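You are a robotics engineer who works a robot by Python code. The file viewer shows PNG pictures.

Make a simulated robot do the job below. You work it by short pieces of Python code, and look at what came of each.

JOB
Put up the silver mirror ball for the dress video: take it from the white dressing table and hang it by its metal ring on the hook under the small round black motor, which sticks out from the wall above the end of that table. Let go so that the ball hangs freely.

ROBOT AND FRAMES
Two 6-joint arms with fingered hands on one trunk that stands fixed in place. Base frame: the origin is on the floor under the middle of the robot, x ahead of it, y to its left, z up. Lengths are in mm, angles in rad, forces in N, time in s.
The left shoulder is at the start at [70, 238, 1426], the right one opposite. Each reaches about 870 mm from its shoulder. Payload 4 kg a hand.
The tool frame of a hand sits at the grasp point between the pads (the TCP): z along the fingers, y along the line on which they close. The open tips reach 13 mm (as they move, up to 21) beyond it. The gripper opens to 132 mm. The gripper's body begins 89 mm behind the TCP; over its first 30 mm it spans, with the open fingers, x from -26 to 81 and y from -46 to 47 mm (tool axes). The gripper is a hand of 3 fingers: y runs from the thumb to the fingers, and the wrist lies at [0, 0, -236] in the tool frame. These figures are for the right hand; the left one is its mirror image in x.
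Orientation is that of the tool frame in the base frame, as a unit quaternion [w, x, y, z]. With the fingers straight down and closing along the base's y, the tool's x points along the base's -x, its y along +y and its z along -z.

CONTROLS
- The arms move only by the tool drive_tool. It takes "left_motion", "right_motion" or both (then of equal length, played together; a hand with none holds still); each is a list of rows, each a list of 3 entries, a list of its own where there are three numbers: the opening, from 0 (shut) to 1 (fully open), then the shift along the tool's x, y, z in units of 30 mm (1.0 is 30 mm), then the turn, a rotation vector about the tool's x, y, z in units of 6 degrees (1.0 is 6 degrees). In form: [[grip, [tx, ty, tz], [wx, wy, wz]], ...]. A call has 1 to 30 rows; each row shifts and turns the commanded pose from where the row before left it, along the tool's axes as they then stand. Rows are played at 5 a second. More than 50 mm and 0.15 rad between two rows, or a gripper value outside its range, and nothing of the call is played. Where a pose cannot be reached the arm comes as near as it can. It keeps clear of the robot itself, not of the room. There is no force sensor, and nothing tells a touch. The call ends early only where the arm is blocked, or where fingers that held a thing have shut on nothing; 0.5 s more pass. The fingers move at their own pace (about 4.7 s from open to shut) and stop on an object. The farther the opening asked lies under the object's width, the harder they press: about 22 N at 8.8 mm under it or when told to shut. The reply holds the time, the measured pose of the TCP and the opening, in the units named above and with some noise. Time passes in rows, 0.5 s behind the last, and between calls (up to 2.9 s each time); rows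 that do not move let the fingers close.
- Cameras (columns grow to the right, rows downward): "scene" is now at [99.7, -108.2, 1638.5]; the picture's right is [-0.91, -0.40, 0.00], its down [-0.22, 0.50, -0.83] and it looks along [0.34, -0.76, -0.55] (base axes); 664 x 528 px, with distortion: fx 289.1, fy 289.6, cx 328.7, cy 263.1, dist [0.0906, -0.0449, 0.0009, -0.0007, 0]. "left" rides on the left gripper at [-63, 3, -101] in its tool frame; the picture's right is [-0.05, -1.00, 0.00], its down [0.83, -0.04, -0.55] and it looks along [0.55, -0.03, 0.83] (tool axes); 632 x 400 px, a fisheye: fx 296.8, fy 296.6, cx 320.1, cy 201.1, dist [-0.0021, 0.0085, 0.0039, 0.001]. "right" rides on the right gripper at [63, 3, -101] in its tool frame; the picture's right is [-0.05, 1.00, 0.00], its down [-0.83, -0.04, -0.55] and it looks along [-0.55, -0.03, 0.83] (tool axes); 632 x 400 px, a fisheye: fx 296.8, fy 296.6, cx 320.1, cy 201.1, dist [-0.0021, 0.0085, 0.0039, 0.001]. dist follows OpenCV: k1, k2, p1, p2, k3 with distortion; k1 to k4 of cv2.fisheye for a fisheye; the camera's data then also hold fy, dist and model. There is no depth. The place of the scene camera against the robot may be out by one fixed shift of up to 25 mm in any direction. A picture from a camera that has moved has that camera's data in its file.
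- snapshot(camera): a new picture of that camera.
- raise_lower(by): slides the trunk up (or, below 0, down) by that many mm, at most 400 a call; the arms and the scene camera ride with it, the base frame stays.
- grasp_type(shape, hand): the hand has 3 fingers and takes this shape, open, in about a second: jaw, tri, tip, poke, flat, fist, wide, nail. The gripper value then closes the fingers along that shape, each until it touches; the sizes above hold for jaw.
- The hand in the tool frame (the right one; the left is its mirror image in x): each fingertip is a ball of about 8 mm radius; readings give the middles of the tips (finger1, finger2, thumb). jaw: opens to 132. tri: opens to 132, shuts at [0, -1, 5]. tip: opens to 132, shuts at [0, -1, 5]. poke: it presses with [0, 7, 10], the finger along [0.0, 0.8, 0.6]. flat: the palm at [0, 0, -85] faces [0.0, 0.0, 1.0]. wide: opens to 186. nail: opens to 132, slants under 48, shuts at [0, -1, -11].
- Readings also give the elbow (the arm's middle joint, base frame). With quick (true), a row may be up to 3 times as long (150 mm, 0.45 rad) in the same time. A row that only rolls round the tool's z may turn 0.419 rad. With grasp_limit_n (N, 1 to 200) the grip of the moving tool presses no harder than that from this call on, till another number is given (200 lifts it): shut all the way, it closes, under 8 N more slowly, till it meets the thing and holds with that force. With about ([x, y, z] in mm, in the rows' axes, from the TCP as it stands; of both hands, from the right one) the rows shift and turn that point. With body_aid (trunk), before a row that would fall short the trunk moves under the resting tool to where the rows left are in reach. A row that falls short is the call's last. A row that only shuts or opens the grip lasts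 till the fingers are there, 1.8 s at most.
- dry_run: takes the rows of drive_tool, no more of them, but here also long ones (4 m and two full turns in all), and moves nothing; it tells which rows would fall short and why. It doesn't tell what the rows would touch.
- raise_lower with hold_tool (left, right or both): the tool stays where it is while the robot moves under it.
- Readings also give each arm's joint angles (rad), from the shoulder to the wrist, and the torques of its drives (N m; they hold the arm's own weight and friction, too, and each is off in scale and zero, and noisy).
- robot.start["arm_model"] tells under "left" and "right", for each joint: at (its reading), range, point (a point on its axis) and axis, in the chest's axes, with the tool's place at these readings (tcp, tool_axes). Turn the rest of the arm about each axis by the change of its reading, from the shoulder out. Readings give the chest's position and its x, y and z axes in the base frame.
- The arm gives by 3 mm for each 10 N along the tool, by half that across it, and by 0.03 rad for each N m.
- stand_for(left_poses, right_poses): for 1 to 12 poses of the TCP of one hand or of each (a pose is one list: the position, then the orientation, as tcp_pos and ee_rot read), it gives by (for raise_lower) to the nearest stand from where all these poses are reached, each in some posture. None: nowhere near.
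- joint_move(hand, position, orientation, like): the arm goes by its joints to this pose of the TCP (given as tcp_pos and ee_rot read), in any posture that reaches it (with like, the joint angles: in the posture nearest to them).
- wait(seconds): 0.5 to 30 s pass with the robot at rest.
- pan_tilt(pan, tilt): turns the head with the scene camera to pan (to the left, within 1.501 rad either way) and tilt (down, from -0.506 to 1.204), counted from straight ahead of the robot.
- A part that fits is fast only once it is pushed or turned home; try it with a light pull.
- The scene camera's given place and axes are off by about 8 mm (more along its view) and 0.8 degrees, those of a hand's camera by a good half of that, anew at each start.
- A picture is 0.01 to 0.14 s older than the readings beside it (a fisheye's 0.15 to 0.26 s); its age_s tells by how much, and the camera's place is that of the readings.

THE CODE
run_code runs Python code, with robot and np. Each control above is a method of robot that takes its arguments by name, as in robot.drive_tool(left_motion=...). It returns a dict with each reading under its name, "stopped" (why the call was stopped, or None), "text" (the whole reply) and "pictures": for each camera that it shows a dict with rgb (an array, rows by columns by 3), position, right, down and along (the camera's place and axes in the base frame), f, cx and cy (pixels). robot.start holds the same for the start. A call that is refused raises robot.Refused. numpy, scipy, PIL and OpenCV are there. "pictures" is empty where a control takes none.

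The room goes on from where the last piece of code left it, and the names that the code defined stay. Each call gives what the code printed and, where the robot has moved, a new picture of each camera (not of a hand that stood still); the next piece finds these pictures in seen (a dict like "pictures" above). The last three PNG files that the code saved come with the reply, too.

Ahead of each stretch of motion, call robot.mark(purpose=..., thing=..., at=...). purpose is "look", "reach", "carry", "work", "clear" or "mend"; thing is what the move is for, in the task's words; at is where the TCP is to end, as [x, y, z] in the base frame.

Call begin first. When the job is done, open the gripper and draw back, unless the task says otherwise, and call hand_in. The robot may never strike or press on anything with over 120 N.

Request:
begin()

```text
The code runs in /workdir/runs/start0.
clock: 0.0
left_tcp_pos: [323.8, 497.0, 1536.4]
left_ee_rot: [-0.001, 0.0, 1.0, 0.0]
left_width: 131.9
left_shape: jaw
left_fingertips: [[-12.0, 74.5, 5.2], [12.7, 73.5, 5.2], [-0.2, -74.6, 3.7]]
left_joint angles: [0.302, 2.349, 0.0, 1.527, -0.803, 1.904, -1.604]
left_joint torques: [4.23, 14.85, 0.21, -3.56, -0.01, -0.1, -0.17]
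left_elbow: [34.0, 466.6, 1647.8]
right_tcp_pos: [350.5, -464.6, 1535.3]
right_ee_rot: [-0.001, -0.001, 1.0, 0.0]
right_width: 132.2
right_shape: jaw
right_fingertips: [[11.8, 73.5, 5.4], [-11.9, 74.2, 5.0], [-0.1, -74.8, 3.4]]
right_joint angles: [0.211, 2.463, 0.0, 1.534, -0.684, 1.81, 1.546]
right_joint torques: [6.59, 12.03, 1.13, -4.65, 0.14, 0.02, 0.02]
right_elbow: [47.0, -438.5, 1677.3]
trunk travel left (down, up): [-872.0, 68.0]
chest position: [1.6, 0.7, 1425.8]
chest axes: [[1.0, 0.0004, -0.0011], [-0.0004, 1.0, -0.0001], [0.0011, 0.0001, 1.0]]
head pan, tilt: [-1.155, 0.583]
at 0 s; pictures: scene, right, left
```

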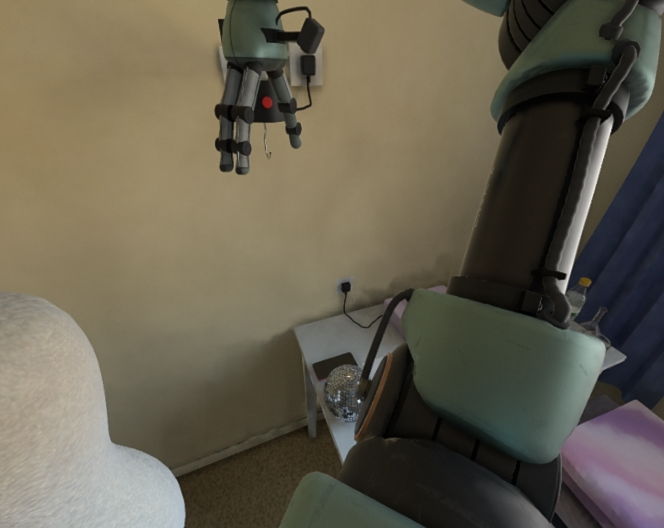

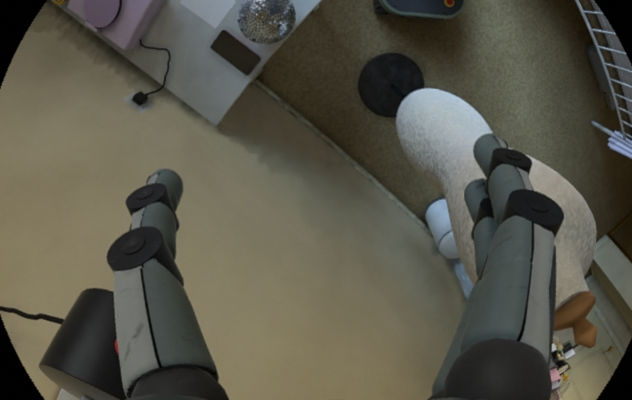

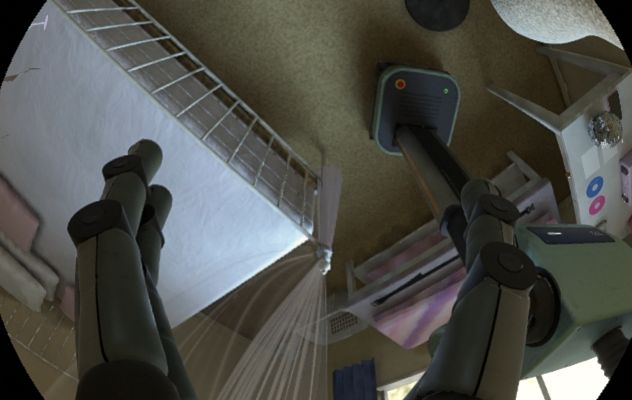

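```python
import numpy as np, cv2
from PIL import Image
s=robot.start
print(s.keys())
print(s['arm_model'])
for k,p in s['pictures'].items():
    print(k,{a:(b if a!='rgb' else b.shape) for a,b in p.items()})
def crop(p,box,sc,name,gam=1.0):
    rgb=p['rgb']
    if gam!=1: rgb=(255*(rgb/255.)**gam).astype(np.uint8)
    im=Image.fromarray(rgb).crop(box); im=im.resize((int(im.width*sc),int(im.height*sc)),Image.BICUBIC); im.save(name)
P=s['pictures']
crop(P['scene'],(200,0,360,200),5,'a.png')
crop(P['scene'],(280,300,440,460),6,'b.png')
crop(P['right'],(180,0,340,100),6,'c.png')
```

```text
dict_keys(['stopped', 'text', 'clock', 'left_tcp_pos', 'left_ee_rot', 'left_width', 'left_shape', 'left_fingertips', 'left_joint angles', 'left_joint torques', 'left_elbow', 'right_tcp_pos', 'right_ee_rot', 'right_width', 'right_shape', 'right_fingertips', 'right_joint angles', 'right_joint torques', 'right_elbow', 'trunk travel left (down, up)', 'chest position', 'chest axes', 'head pan, tilt', 'pictures', 'arm_model'])
{'left': {'at': [0.30229, 2.34956, 0.0, 1.52646, -0.8025, 1.90398, -1.60413], 'range': [[-1.15192, 2.96706], [-0.40143, 2.56563], [0.0, 0.0], [0.03491, 2.51327], [-2.86234, 2.86234], [-2.00713, 2.00713], [-3.00197, 3.00197]], 'point': [[68.4, 167.7, 0.5], [68.4, 237.5, 0.5], [48.2, 306.0, 65.0], [29.7, 465.7, 224.4], [117.4, 490.1, 277.1], [319.9, 496.9, 347.5], [320.0, 496.9, 292.5]], 'axis': [[0.0, -1.0, -0.0001], [0.9543, 0.0, 0.2988], [0.0, 0.0, 0.0], [0.2127, 0.7024, -0.6792], [-0.9441, -0.0315, -0.3282], [-0.0333, 0.9994, 0.0], [-0.0012, -0.0001, 1.0]], 'slides': [False, False, False, False, False, False, False], 'tcp': [320.2, 496.9, 111.2], 'tool_axes': [[-1.0, 0.0, -0.0012], [0.0, 1.0, 0.0001], [0.0012, 0.0001, -1.0]]}, 'right': {'at': [0.21084, 2.46301, 0.0, 1.53397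, -0.68382, 1.80973, 1.54601], 'range': [[-1.15192, 2.96706], [-0.40143, 2.56563], [0.0, 0.0], [0.03491, 2.51327], [-2.86234, 2.86234], [-2.00713, 2.00713], [-3.00197, 3.00197]], 'point': [[68.4, -168.0, 0.5], [68.4, -237.8, 0.5], [52.6, -298.2, 73.7], [45.1, -439.0, 250.7], [137.1, -460.1, 297.3], [345.4, -465.1, 348.4], [345.5, -465.1, 293.4]], 'axis': [[0.0, -1.0, -0.0001], [-0.9776, 0.0, -0.2105], [0.0, 0.0, 0.0], [-0.1321, 0.7784, 0.6137], [0.9709, -0.0231, 0.2383], [0.0238, 0.9997, 0.0001], [0.0017, 0.0, -1.0]], 'slides': [False, False, False, False, False, False, False], 'tcp': [345.8, -465.1, 112.1], 'tool_axes': [[-1.0, -0.001, -0.0017], [-0.001, 1.0, 0.0], [0.0017, 0.0, -1.0]]}}
scene {'position': array([  99.7, -108.2, 1638.5]), 'right': array([-0.9147, -0.404 ,  0.0011]), 'down': array([-0.2234,  0.5036, -0.8346]), 'along': array([ 0.3367, -0.7637, -0.5509]), 'f': 289.1, 'cx': 328.7, 'cy': 263.1, 'fy': 289.6, 'dist': array([ 0.0906, -0.0449,  0.0009, -0.0007,  0.    ]), 'model': 'radial', 'age_s': 0.022, 'rgb': (528, 664, 3)}
right {'position': array([ 285.9, -461.2, 1636.7]), 'right': array([0.0495, 0.9988, 0.0016]), 'down': array([ 0.8309, -0.0421,  0.5549]), 'along': array([ 0.5543, -0.0262, -0.832 ]), 'f': 296.8, 'cx': 320.1, 'cy': 201.1, 'fy': 296.6, 'dist': array([-0.0021,  0.0085,  0.0039,  0.001 ]), 'model': 'fisheye', 'age_s': 0.184, 'rgb': (400, 632, 3)}
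left {'position': array([ 386. ,  500. , 1635.4]), 'right': array([ 5.290e-02, -9.986e-01, -7.000e-04]), 'down': array([-0.8306, -0.0445,  0.5551]), 'along': array([-0.5543, -0.0288, -0.8318]), 'f': 296.8, 'cx': 320.1, 'cy': 201.1, 'fy': 296.6, 'dist': array([-0.0021,  0.0085,  0.0039,  0.001 ]), 'model': 'fisheye', 'age_s': 0.204, 'rgb': (400, 632, 3)}
at 0 s; pictures: a.png, b.png, c.png
```

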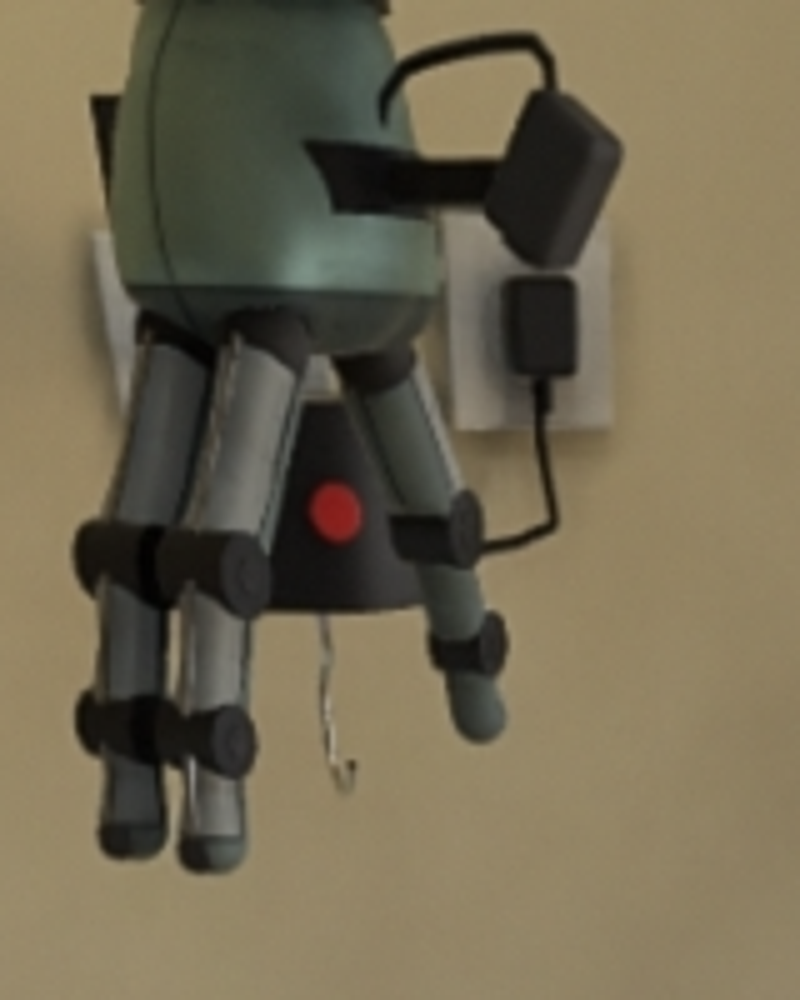

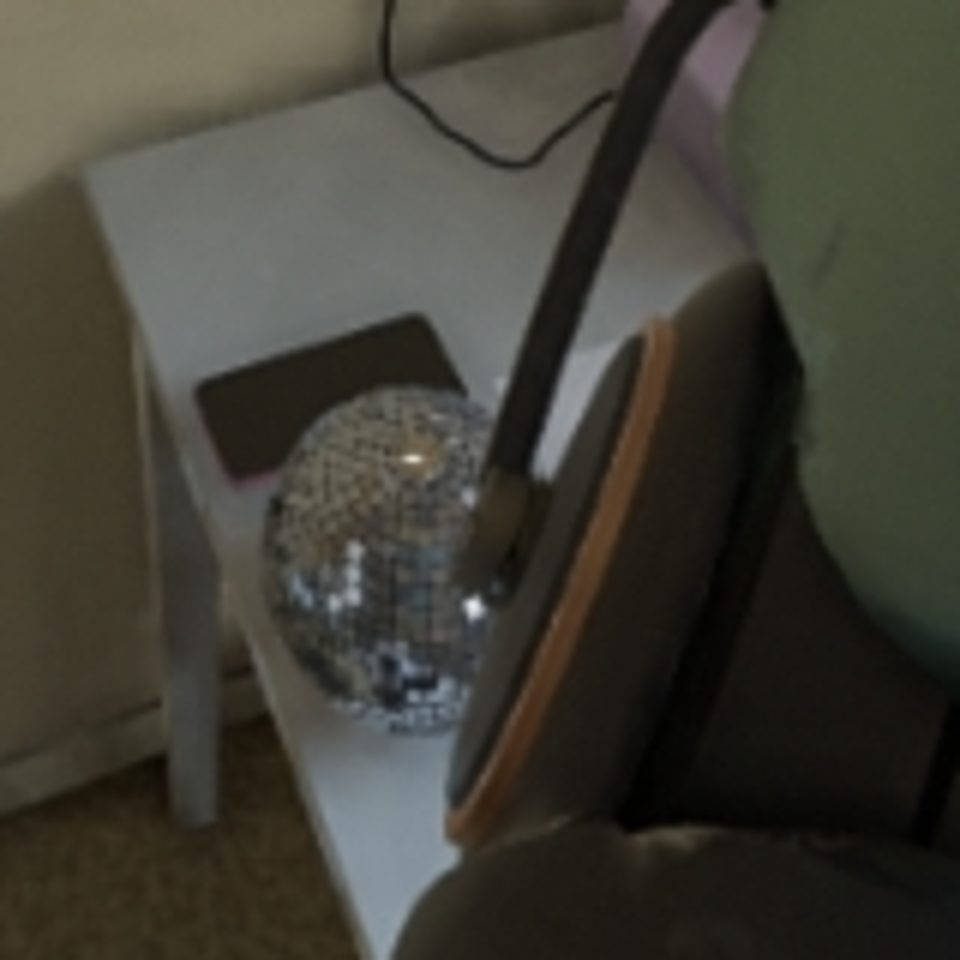

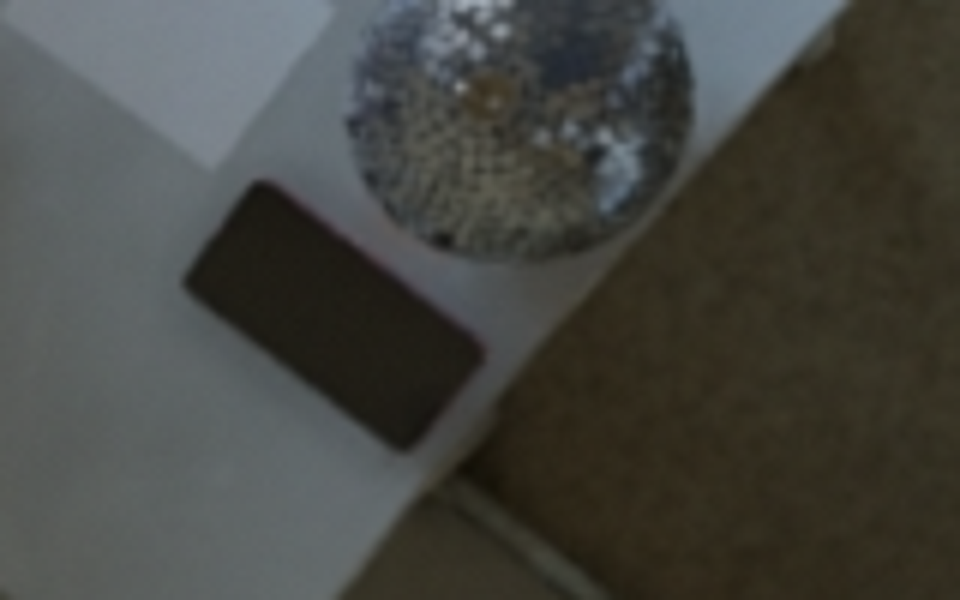

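```python
from scipy.spatial.transform import Rotation as Rot
from scipy.optimize import least_squares
np.set_printoptions(precision=3,suppress=True,linewidth=160)
def KK(p): return np.array([[p['f'],0,p['cx']],[0,p['fy'],p['cy']],[0,0,1.]])
def RR(p): return np.array([p['right'],p['down'],p['along']]).T
def ray(p,uv):
    pt=np.array([[uv]],float)
    if p['model']=='fisheye': n=cv2.fisheye.undistortPoints(pt,KK(p),np.array(p['dist'],float))[0,0]
    else: n=cv2.undistortPointsIter(pt,KK(p),np.array(p['dist'],float),None,None,(3,100,1e-9))[0,0]
    d=RR(p)@np.array([n[0],n[1],1.]); return d/np.linalg.norm(d)
def proj(p,X):
    X=np.atleast_2d(np.array(X,float)); c=(X-p['position'])@RR(p)
    if p['model']=='fisheye':
        r=np.hypot(c[:,0],c[:,1]); th=np.arctan2(r,c[:,2]); k=p['dist']
        td=th*(1+k[0]*th**2+k[1]*th**4+k[2]*th**6+k[3]*th**8)
        return np.c_[p['cx']+p['f']*td*c[:,0]/np.maximum(r,1e-9),p['cy']+p['fy']*td*c[:,1]/np.maximum(r,1e-9)]
    return cv2.projectPoints(c,np.zeros(3),np.zeros(3),KK(p),np.array(p['dist'],float))[0][:,0]
def tri(*obs):
    A=np.zeros((3,3));b=np.zeros(3)
    for p,uv in obs:
        d=ray(p,uv);M=np.eye(3)-np.outer(d,d);A+=M;b+=M@p['position']
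    X=np.linalg.solve(A,b)
    return X,[ (proj(p,X)[0]-uv).round(1) for p,uv in obs]
def onz(p,uv,z):
    d=ray(p,uv);return p['position']+d*(z-p['position'][2])/d[2]
print(tri((P['scene'],(349,393)),(P['right'],(266.5,16)),(P['left'],(605,129))))
print('table corner',tri((P['scene'],(294,328)),(P['right'],(217,126))))
print('plug',tri((P['scene'],(346,287)),(P['right'],(140,98))))
print('phone corner',tri((P['scene'],(312,364.5)),(P['right'],(247.5,75.5))))
print('red',tri((P['scene'],(267,102.5)),(P['right'],(117,347))))
a=ray(P['right'],(238,17));b=ray(P['right'],(295.5,17));print(np.arccos(a@b))
crop(P['left'],(550,80,632,200),8,'a.png',0.7)
crop(P['right'],(0,250,200,400),5,'b.png',0.7)
crop(P['right'],(0,0,632,400),2,'c.png',0.7)
```

```text
(array([ 250.383, -592.105,  857.778]), [array([-0.7, -0.3]), array([-0.3,  1.3]), array([-0.6,  1.2])])
table corner (array([ 546.356, -785.62 ,  810.433]), [array([-0.5, -0. ]), array([-0.3, -0.4])])
plug (array([ 395.125, -938.525,  947.996]), [array([-0.6,  0.1]), array([-0.5, -0.5])])
phone corner (array([ 407.067, -668.467,  808.129]), [array([ 0.2, -0. ]), array([0.1, 0.2])])
red (array([ 406.787, -566.402, 1587.367]), [array([2.7, 2.6]), array([3.7, 9.9])])
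0.18127536105322806
at 0 s; pictures: a.png, b.png, c.png
```

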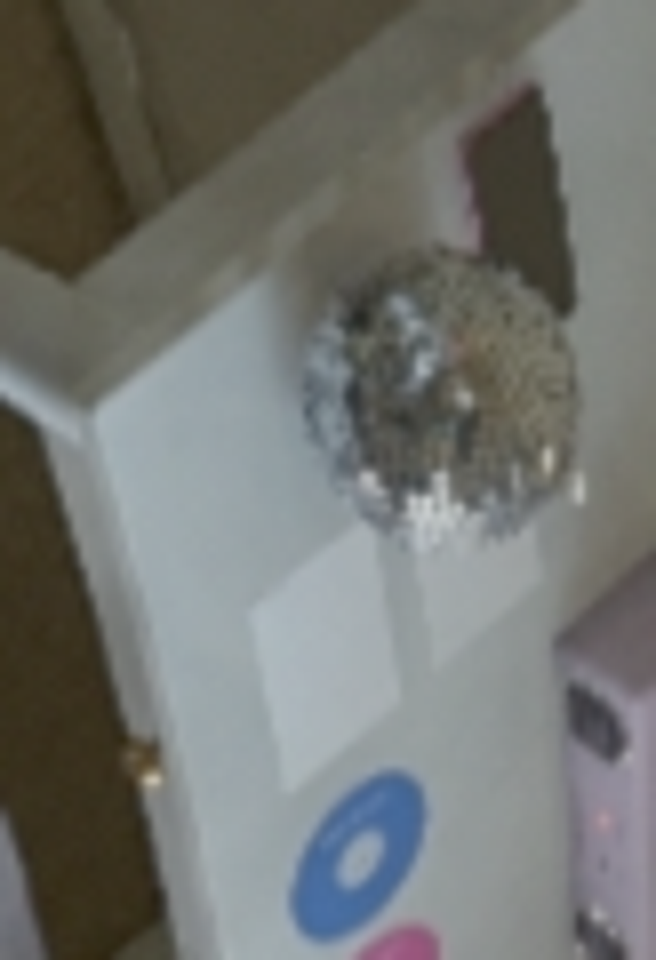

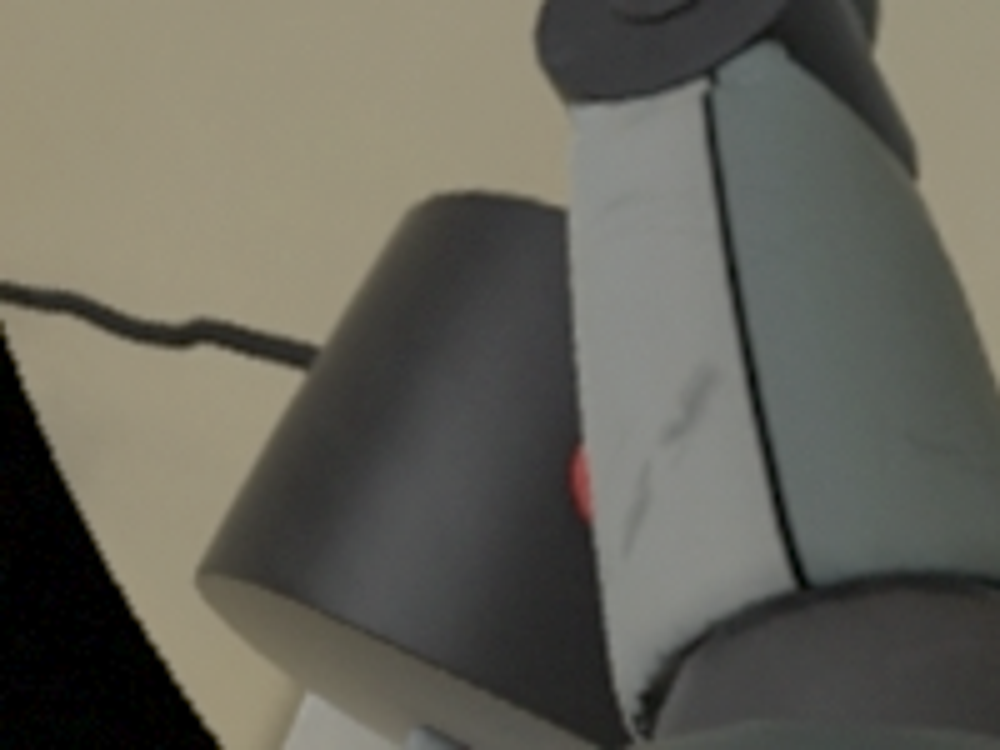

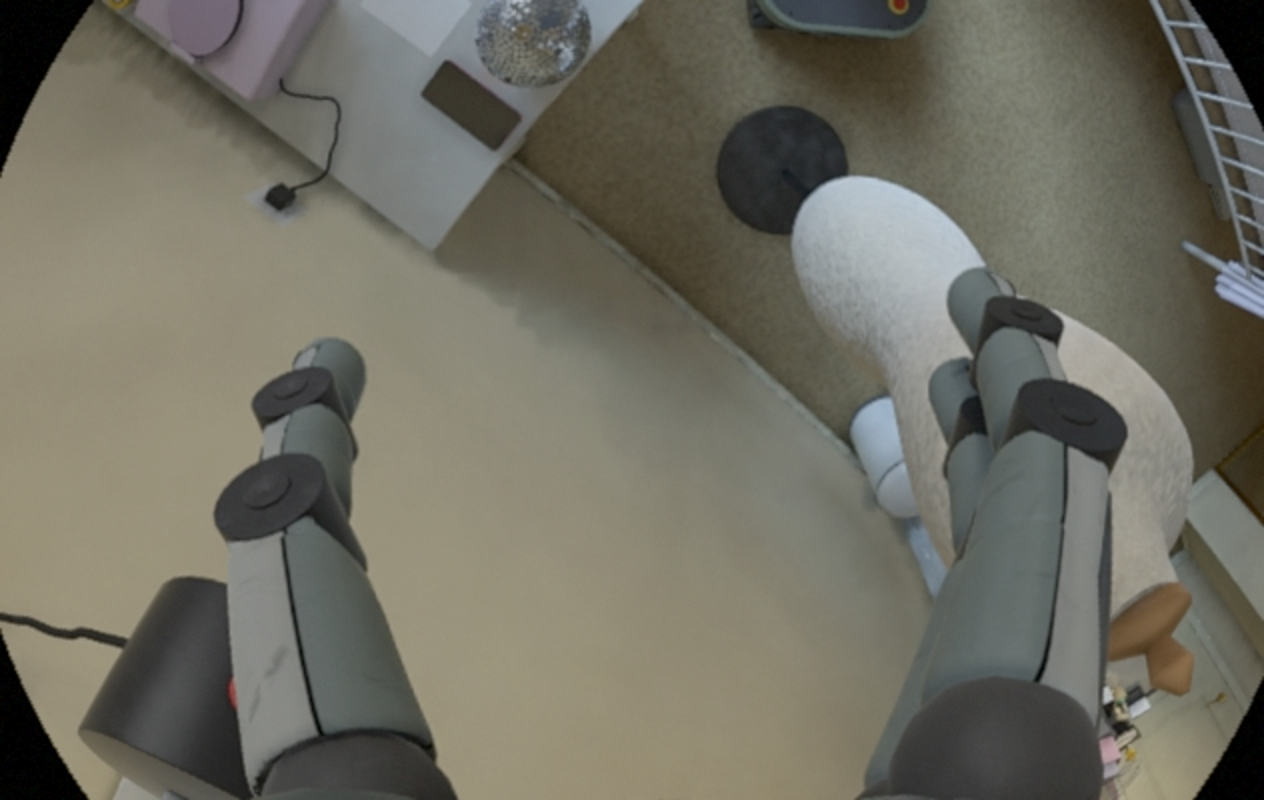

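```python
def snap(cam,n=1):
    ps=[robot.snapshot(camera=cam)['pictures'][cam] for i in range(n)]
    p=dict(ps[-1]); p['rgb']=np.mean([q['rgb'].astype(float) for q in ps],0)
    for k in('position','right','down','along'): p[k]=np.mean([q[k] for q in ps],0)
    return p
def crop(p,box,sc,name,gam=1.0,pts=None,grid=0,auto=False):
    rgb=np.array(p['rgb'],float)[box[1]:box[3],box[0]:box[2]]
    if auto:
        lo,hi=np.percentile(rgb,[0.5,99.7]); rgb=np.clip((rgb-lo)/(hi-lo),0,1)*255
    rgb=255*(rgb/255.)**gam
    im=np.clip(cv2.resize(rgb,None,fx=sc,fy=sc,interpolation=cv2.INTER_CUBIC),0,255).astype(np.uint8).copy()
    f=lambda u,v:(int(round((u-box[0]+.5)*sc-.5)),int(round((v-box[1]+.5)*sc-.5)))
    if grid:
        for u in range(-(-box[0]//grid)*grid,box[2],grid):
            x=f(u,0)[0]; cv2.line(im,(x,0),(x,8),(255,255,0),1); cv2.putText(im,str(u),(x-12,22),0,0.4,(255,255,0),1)
        for v in range(-(-box[1]//grid)*grid,box[3],grid):
            y=f(0,v)[1]; cv2.line(im,(0,y),(8,y),(255,255,0),1); cv2.putText(im,str(v),(10,y+4),0,0.4,(255,255,0),1)
    if pts is not None:
        for u,v in pts:
            if abs(u)<5000 and abs(v)<5000: cv2.circle(im,f(u,v),1,(255,0,0),-1)
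    Image.fromarray(im).save(name)
S0=snap('scene',12);R0=snap('right',12);L0=snap('left',8)
print(robot.snapshot(camera='scene')['text'])
crop(S0,(315,345,385,430),12,'a.png',0.8,grid=10,auto=True)
crop(R0,(230,0,305,55),14,'b.png',0.8,grid=10,auto=True)
crop(S0,(245,105,295,170),14,'c.png',0.8,grid=10,auto=True)
```

```text
taken
at 0 s; pictures: a.png, b.png, c.png
```

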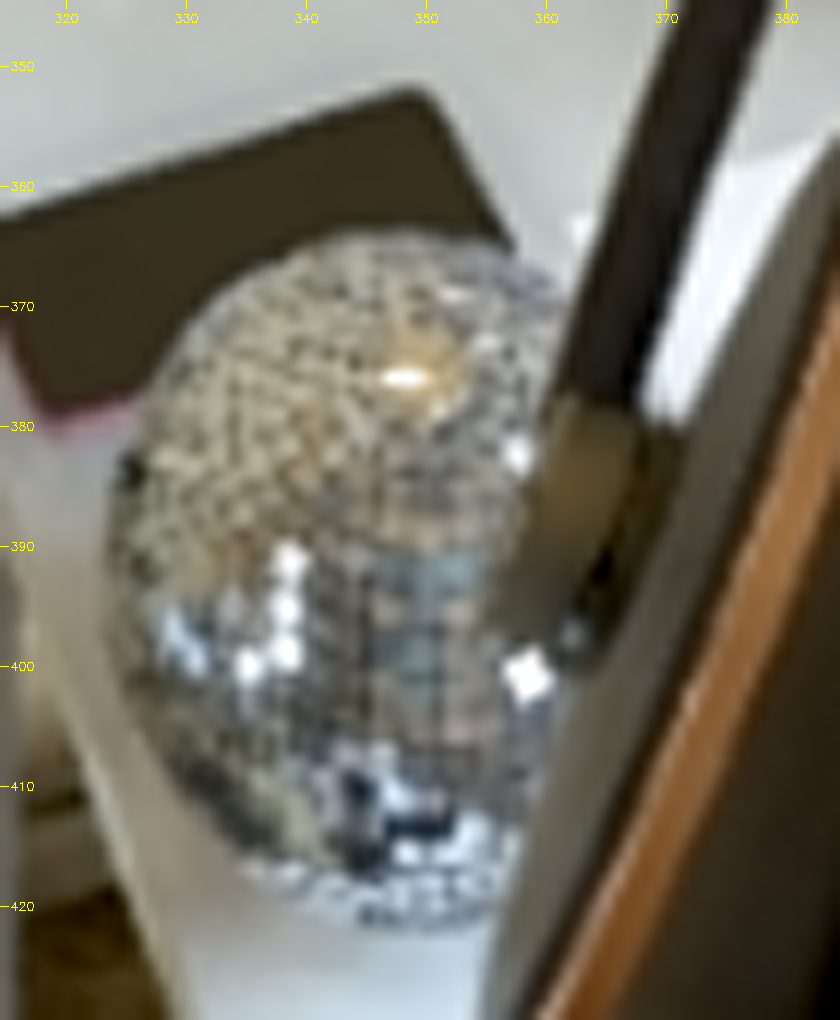

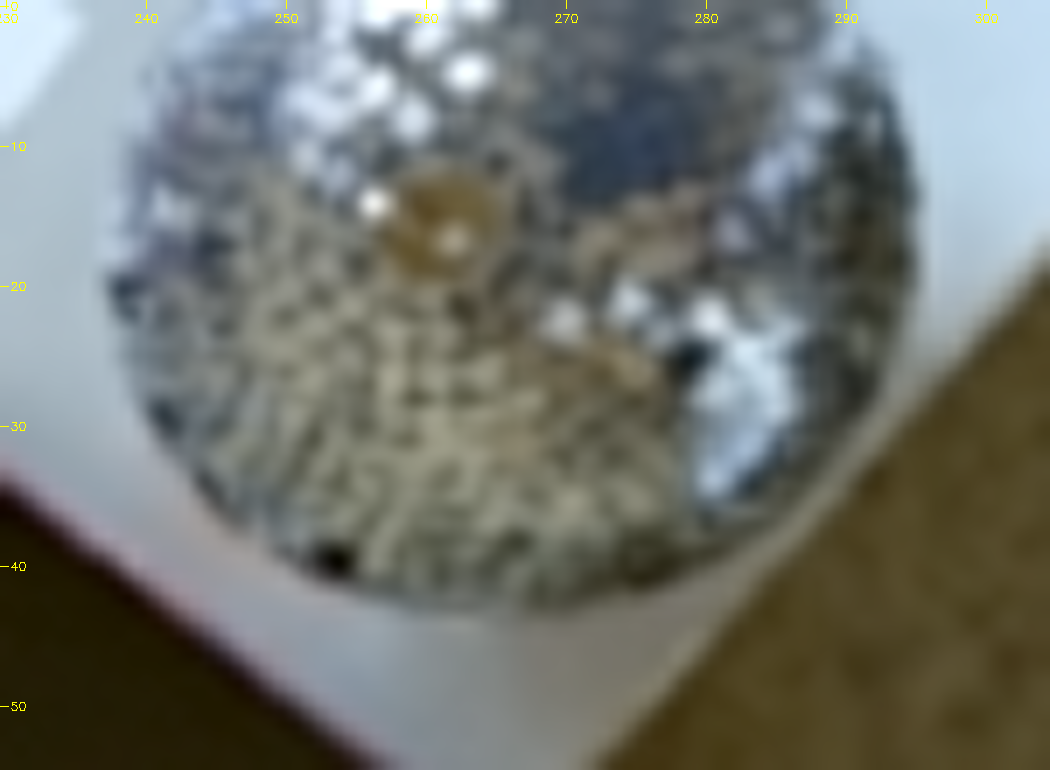

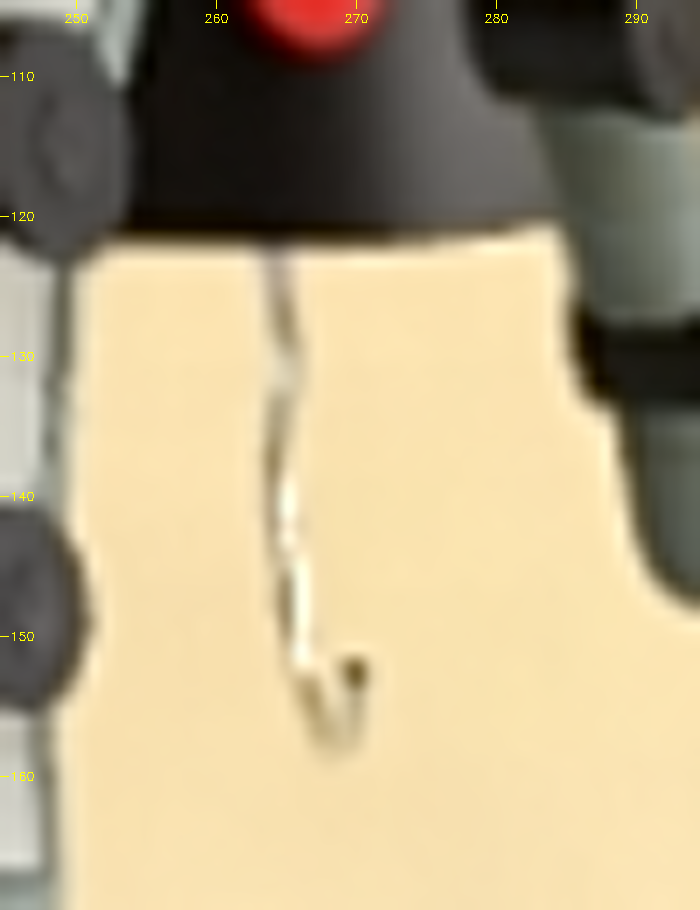

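```python
def cp(box,sc,pts): return [((x+.5)/sc-.5+box[0],(y+.5)/sc-.5+box[1]) for x,y in pts]
silS=cp((315,345),12,[(400,230),(300,247),(215,300),(150,395),(108,520),(110,650),(160,780),(250,880),(350,925),(440,932),(520,258)])
silR=cp((230,0),14,[(108,290),(150,435),(230,535),(340,592),(480,612),(620,595),(760,535),(860,420),(918,250),(905,130),(860,20),(135,100)])
silL=cp((550,80),8,[(303,390),(340,290),(440,245),(530,290),(578,400),(550,495),(450,552),(345,500)])
def fit_ball(obs,x0):
    def f(x):
        r=[]
        for p,pts in obs:
            v=x[:3]-p['position'];D=np.linalg.norm(v)
            for uv in pts: r.append(p['f']*(np.arccos(ray(p,uv)@v/D)-np.arcsin(x[3]/D)))
        return r
    o=least_squares(f,x0);return o.x,o.fun
print(fit_ball([(S0,silS),(R0,silR),(L0,silL)],[250,-592,860,70]))
print('cap',tri((S0,(349,375)),(R0,(261,15.5))))
print('phone',tri((S0,(318.8,379.5)),(R0,(260.8,59)),(L0,(607.5,98))),tri((S0,(312,364.5)),(R0,(247.5,75.5)),(L0,(617,90))))
for z in (790,800):
    print(z,'corner',onz(S0,(294,328),z),onz(R0,(217,126),z),'front corner',onz(L0,(561.5,131.5),z),'edge',onz(R0,(321,0),z),onz(S0,(342,459),z),'back',onz(R0,(60,6),z),onz(S0,(383,303.5),z),'front',onz(L0,(577,199),z))
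print('skirting',[onz(S0,u,0) for u in [(178,477),(305,426)]],[onz(R0,u,0) for u in [(258,80),(424,222)]])
print('form base',onz(R0,(391,85),20),onz(L0,(437,5),20))
print('motor', tri((S0,(263,101)),(R0,(110,355))))
crop(L0,(0,0,632,400),2,'a.png',0.7,grid=50)
crop(S0,(0,0,664,528),2,'b.png',0.7,grid=50)
```

```text
(array([ 249.554, -592.194,  860.238,   72.764]), array([ 1.126,  1.217,  1.03 ,  0.25 ,  0.208,  0.272,  0.308,  0.438,  0.28 ,  0.167,  0.982, -0.489, -0.266, -0.122, -0.703, -1.404, -1.289, -0.458, -0.54 ,
       -0.135, -0.094,  0.348, -0.085,  0.266,  0.804,  1.24 ,  0.516, -0.194, -0.898, -0.908, -0.734]))
cap (array([ 249.38 , -588.575,  943.209]), [array([ 0.3, -0.1]), array([0.2, 0.3])])
phone (array([ 367.414, -631.696,  792.791]), [array([-0.7,  1.1]), array([-0.9,  1. ]), array([0.1, 0.9])]) (array([ 412.418, -673.902,  795.669]), [array([-0.4,  0.6]), array([-0.5,  1.5]), array([-0.3,  1.1])])
790 corner [ 555.725 -802.992  790.   ] [ 554.411 -792.909  790.   ] front corner [ 185.014 -417.871  790.   ] edge [ 210.667 -453.754  790.   ] [ 215.091 -457.494  790.   ] back [   25.537 -1314.315   790.   ] [  271.139 -1087.578   790.   ] front [-103.123 -701.925  790.   ]
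800 corner [ 550.35  -794.803  800.   ] [ 551.24  -788.992  800.   ] front corner [ 187.392 -407.013  800.   ] edge [ 211.556 -453.842  800.   ] [ 213.731 -453.377  800.   ] back [   28.612 -1304.239   800.   ] [  269.118 -1076.036   800.   ] front [ -97.337 -687.707  800.   ]
skirting [array([1011.372, -404.798,    0.   ]), array([ 565.983, -847.389,    0.   ])] [array([ 556.421, -815.053,    0.   ]), array([1597.623,  234.542,    0.   ])]
form base [614.998 -84.264  20.   ] [ 586.496 -106.341   20.   ]
motor (array([ 426.516, -585.77 , 1586.123]), [array([3.3, 3.3]), array([ 3.9, 10.9])])
at 0 s; pictures: a.png, b.png
```

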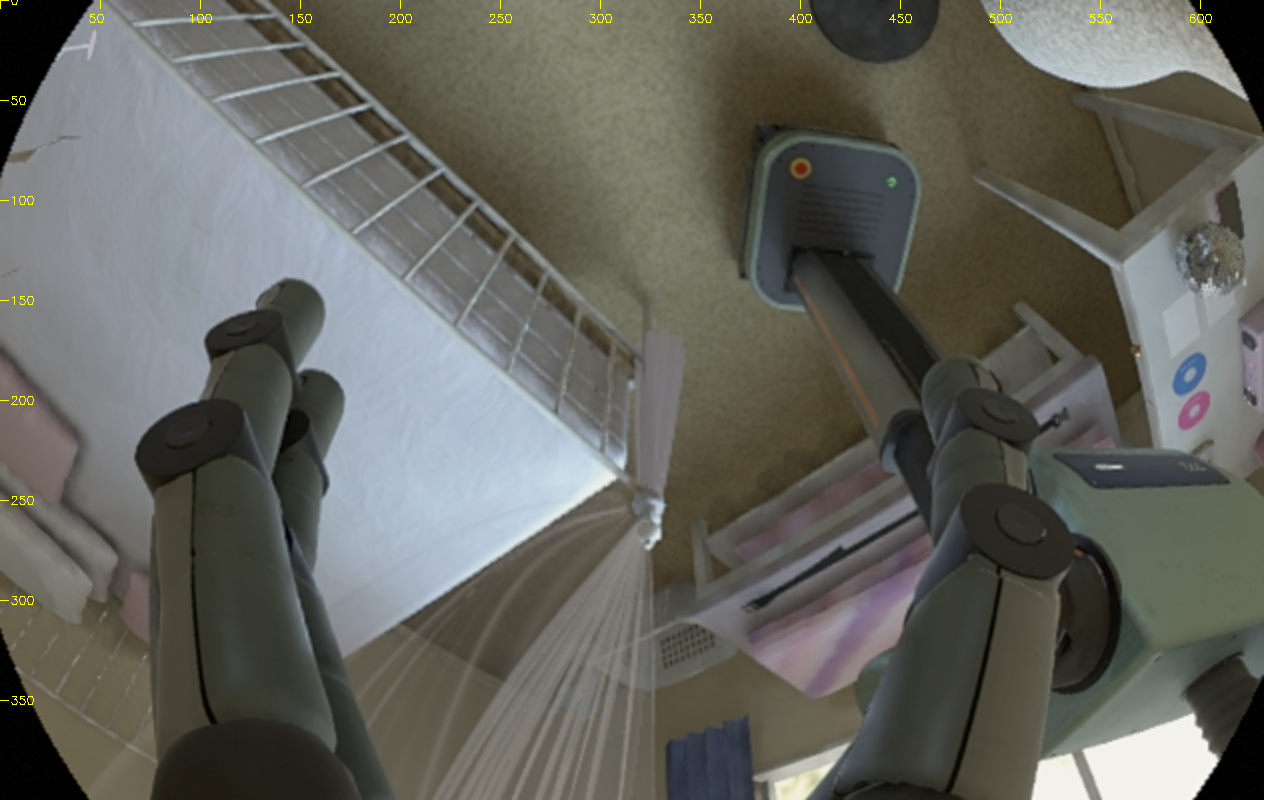

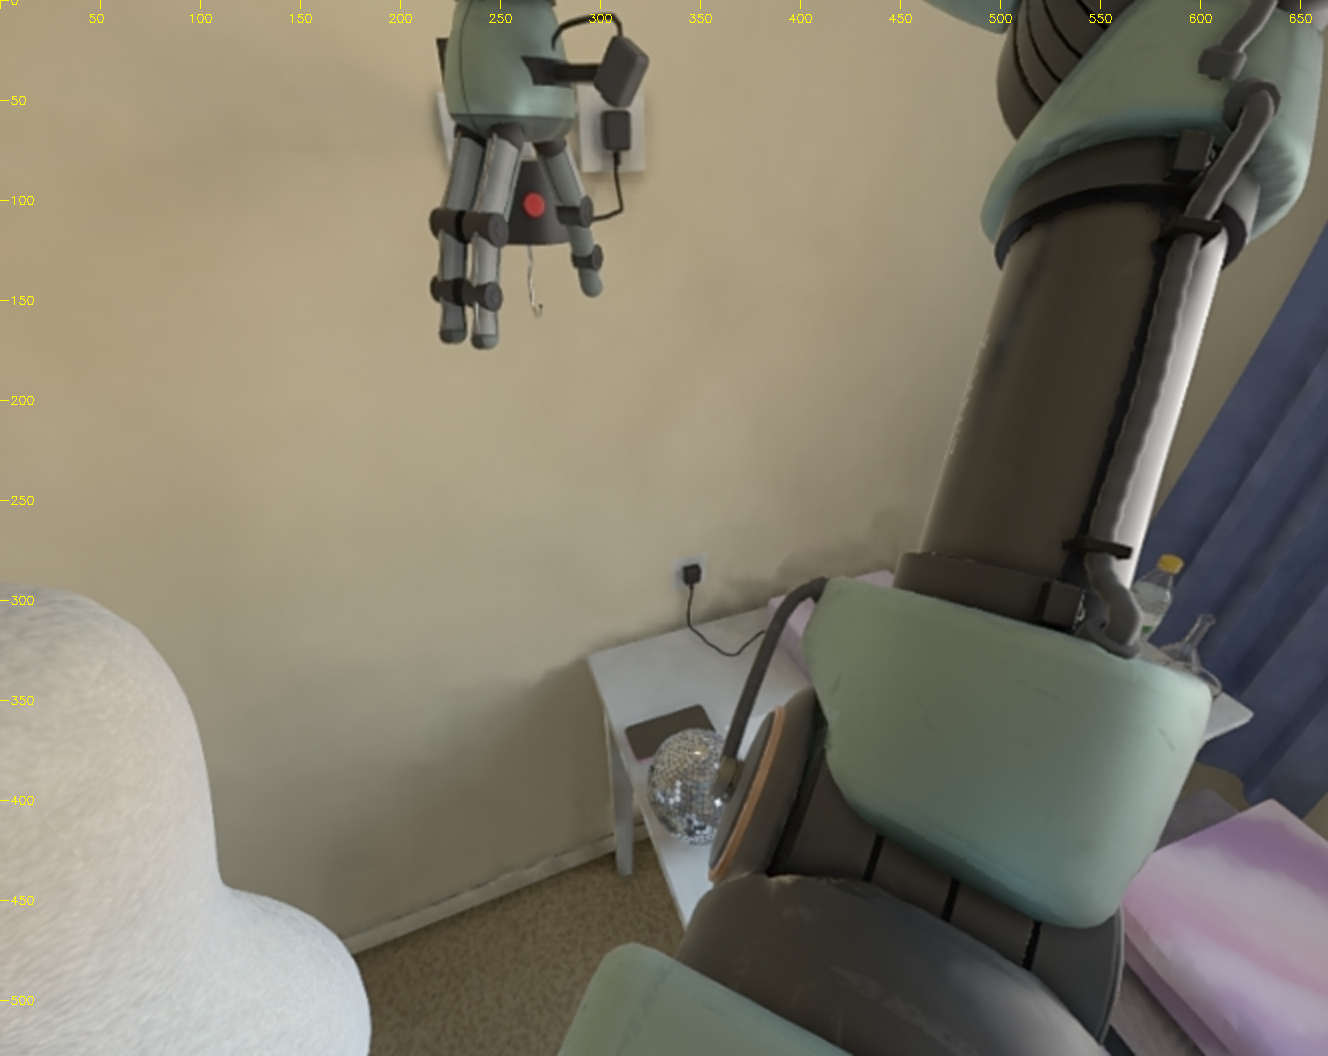

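```python
AM=s['arm_model']['right']
chest=np.array(s['chest position']);CA=np.array(s['chest axes']).T
lo,hi=np.array(AM['range']).T
def fk(q,dz=0):
    R=np.eye(3);t=np.zeros(3);pts=[]
    for i in range(7):
        p=np.array(AM['point'][i]);pts.append(R@p+t)
        a=np.array(AM['axis'][i])
        if i==2: continue
        Ri=Rot.from_rotvec(a/np.linalg.norm(a)*(q[i]-AM['at'][i])).as_matrix()
        t=t+R@(p-Ri@p);R=R@Ri
    c=chest+[0,0,dz]
    return c+CA@(R@np.array(AM['tcp'])+t), CA@R@np.array(AM['tool_axes']).T, np.array([c+CA@p for p in pts])
idx=[0,1,3,4,5,6]
def ik(pos,R,q0,dz=0):
    def full(x):
        q=np.zeros(7);q[idx]=x;return q
    def f(x):
        p,Rr,_=fk(full(x),dz);return np.r_[p-pos,300*Rot.from_matrix(Rr@R.T).as_rotvec()]
    o=least_squares(f,np.clip(np.array(q0)[idx],lo[idx]+1e-3,hi[idx]-1e-3),bounds=(lo[idx],hi[idx]),max_nfev=60)
    return full(o.x),np.linalg.norm(o.fun)
def ikall(pos,R,dz=0,n=16):
    rng=np.random.default_rng(0);out=[]
    for i in range(n):
        q,e=ik(pos,R,rng.uniform(lo,hi),dz)
        if e<1 and not any(np.abs(q-o).max()<0.05 for o in out): out.append(q)
    return out
def ori(az,tilt,camup=True,roll=0):
    a,t=np.radians([az,tilt]);z=np.array([np.cos(a)*np.cos(t),np.sin(a)*np.cos(t),-np.sin(t)])
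    x=np.array([np.cos(a)*np.sin(t),np.sin(a)*np.sin(t),np.cos(t)])*(1 if camup else -1)
    return np.array([x,np.cross(z,x),z]).T@Rot.from_euler('z',roll,degrees=True).as_matrix()
def q2R(q): return Rot.from_quat([q[1],q[2],q[3],q[0]]).as_matrix()
def R2q(R):
    q=Rot.from_matrix(R).as_quat();return [float(q[3]),float(q[0]),float(q[1]),float(q[2])]
q0=np.array(s['right_joint angles']);print(fk(q0))
B=np.array([250,-592,860.]);H=np.array([430,-590,1390.])
for az in(-60,-75,-90):
  for tilt in (0,15):
    R=ori(az,tilt)
    for nm,X in(('pick',B),('hang',H)):
        for q in ikall(X-10*R[:,2],R,n=10): print(az,tilt,nm,q,fk(q)[2][3].round())
ax=[[600+r*np.cos(a),-95+r*np.sin(a),z] for z in (800,1000,1200,1400) for r in (0,150) for a in np.linspace(0,6.28,60)]+[[600,-95,z] for z in range(0,1700,50)]
crop(R0,(0,0,632,400),2,'a.png',0.7,pts=proj(R0,ax),grid=50)
crop(S0,(0,0,664,528),2,'b.png',0.7,pts=proj(S0,[a for a in ax if (a-S0['position'])@S0['along']/np.linalg.norm(a-S0['position'])>0.55]),grid=50)
crop(L0,(0,0,632,400),2,'c.png',0.7,pts=proj(L0,ax),grid=50)
```

```text
(array([ 347.624, -464.286, 1537.601]), array([[-1.   , -0.001,  0.   ],
       [-0.001,  1.   , -0.   ],
       [-0.   , -0.   , -1.   ]]), array([[  70.068, -167.273, 1426.242],
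       [  70.096, -237.073, 1426.249],
       [  54.389, -297.472, 1499.469],
       [  47.112, -438.259, 1676.489],
       [ 139.166, -459.316, 1723.002],
       [ 347.517, -464.224, 1773.902],
       [ 347.549, -464.238, 1718.902]]))
-60 0 pick [-0.414  0.278  0.     1.003 -1.801 -1.149 -2.042] [ -26. -325. 1132.]
-60 15 pick [-0.601  0.374  0.     1.385 -1.391 -0.951 -2.372] [ -74. -354. 1163.]
-60 15 pick [-0.601  0.373  0.     1.385  1.75   0.951  0.77 ] [ -74. -354. 1163.]
-75 0 pick [-0.293  0.226  0.     0.976 -1.591 -1.281 -2.223] [   9. -309. 1119.]
-75 0 pick [-0.293  0.226  0.     0.976  1.551  1.281  0.919] [   9. -309. 1119.]
-75 0 hang [-0.377  2.15   0.     2.281 -2.635  1.959  0.721] [ 163. -505. 1578.]
-75 0 hang [-0.377  2.15   0.     2.281  0.507 -1.959 -2.42 ] [ 163. -505. 1578.]
-75 0 hang [ 0.133  0.991  0.     2.281  2.579  1.923 -0.506] [ 123. -505. 1256.]
-75 15 pick [-0.469  0.307  0.     1.365 -1.215 -1.145 -2.525] [ -41. -334. 1140.]
-75 15 pick [-0.469  0.307  0.     1.365  1.926  1.145  0.617] [ -41. -334. 1140.]
-75 15 hang [-0.142  2.084  0.     2.266 -2.409  1.806  0.537] [ 122. -516. 1578.]
-75 15 hang [-0.143  2.085  0.     2.266  0.733 -1.806 -2.604] [ 122. -516. 1578.]
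-90 0 pick [-0.122  0.199  0.     0.851 -1.42  -1.441 -2.31 ] [  62. -300. 1111.]
-90 0 pick [-0.122  0.198  0.     0.851  1.721  1.441  0.832] [  62. -300. 1111.]
-90 0 hang [-0.574  2.566  0.     2.067 -2.09   1.833  1.001] [ 241. -412. 1636.]
-90 0 hang [-0.574  2.566  0.     2.067  1.052 -1.833 -2.141] [ 241. -412. 1636.]
-90 0 hang [ 0.374  0.573  0.     2.066  2.087  1.832 -0.801] [ 197. -411. 1187.]
-90 15 pick [-0.307  0.269  0.     1.277 -1.09  -1.351 -2.584] [   5. -322. 1123.]
-90 15 pick [-0.307  0.269  0.     1.276  2.051  1.351  0.558] [   5. -322. 1123.]
-90 15 hang [-0.39   2.524  0.     2.06  -1.949  1.656  0.832] [ 197. -423. 1657.]
-90 15 hang [-0.39   2.524  0.     2.059  1.193 -1.655 -2.31 ] [ 197. -423. 1657.]
at 0 s; pictures: a.png, b.png, c.png
```

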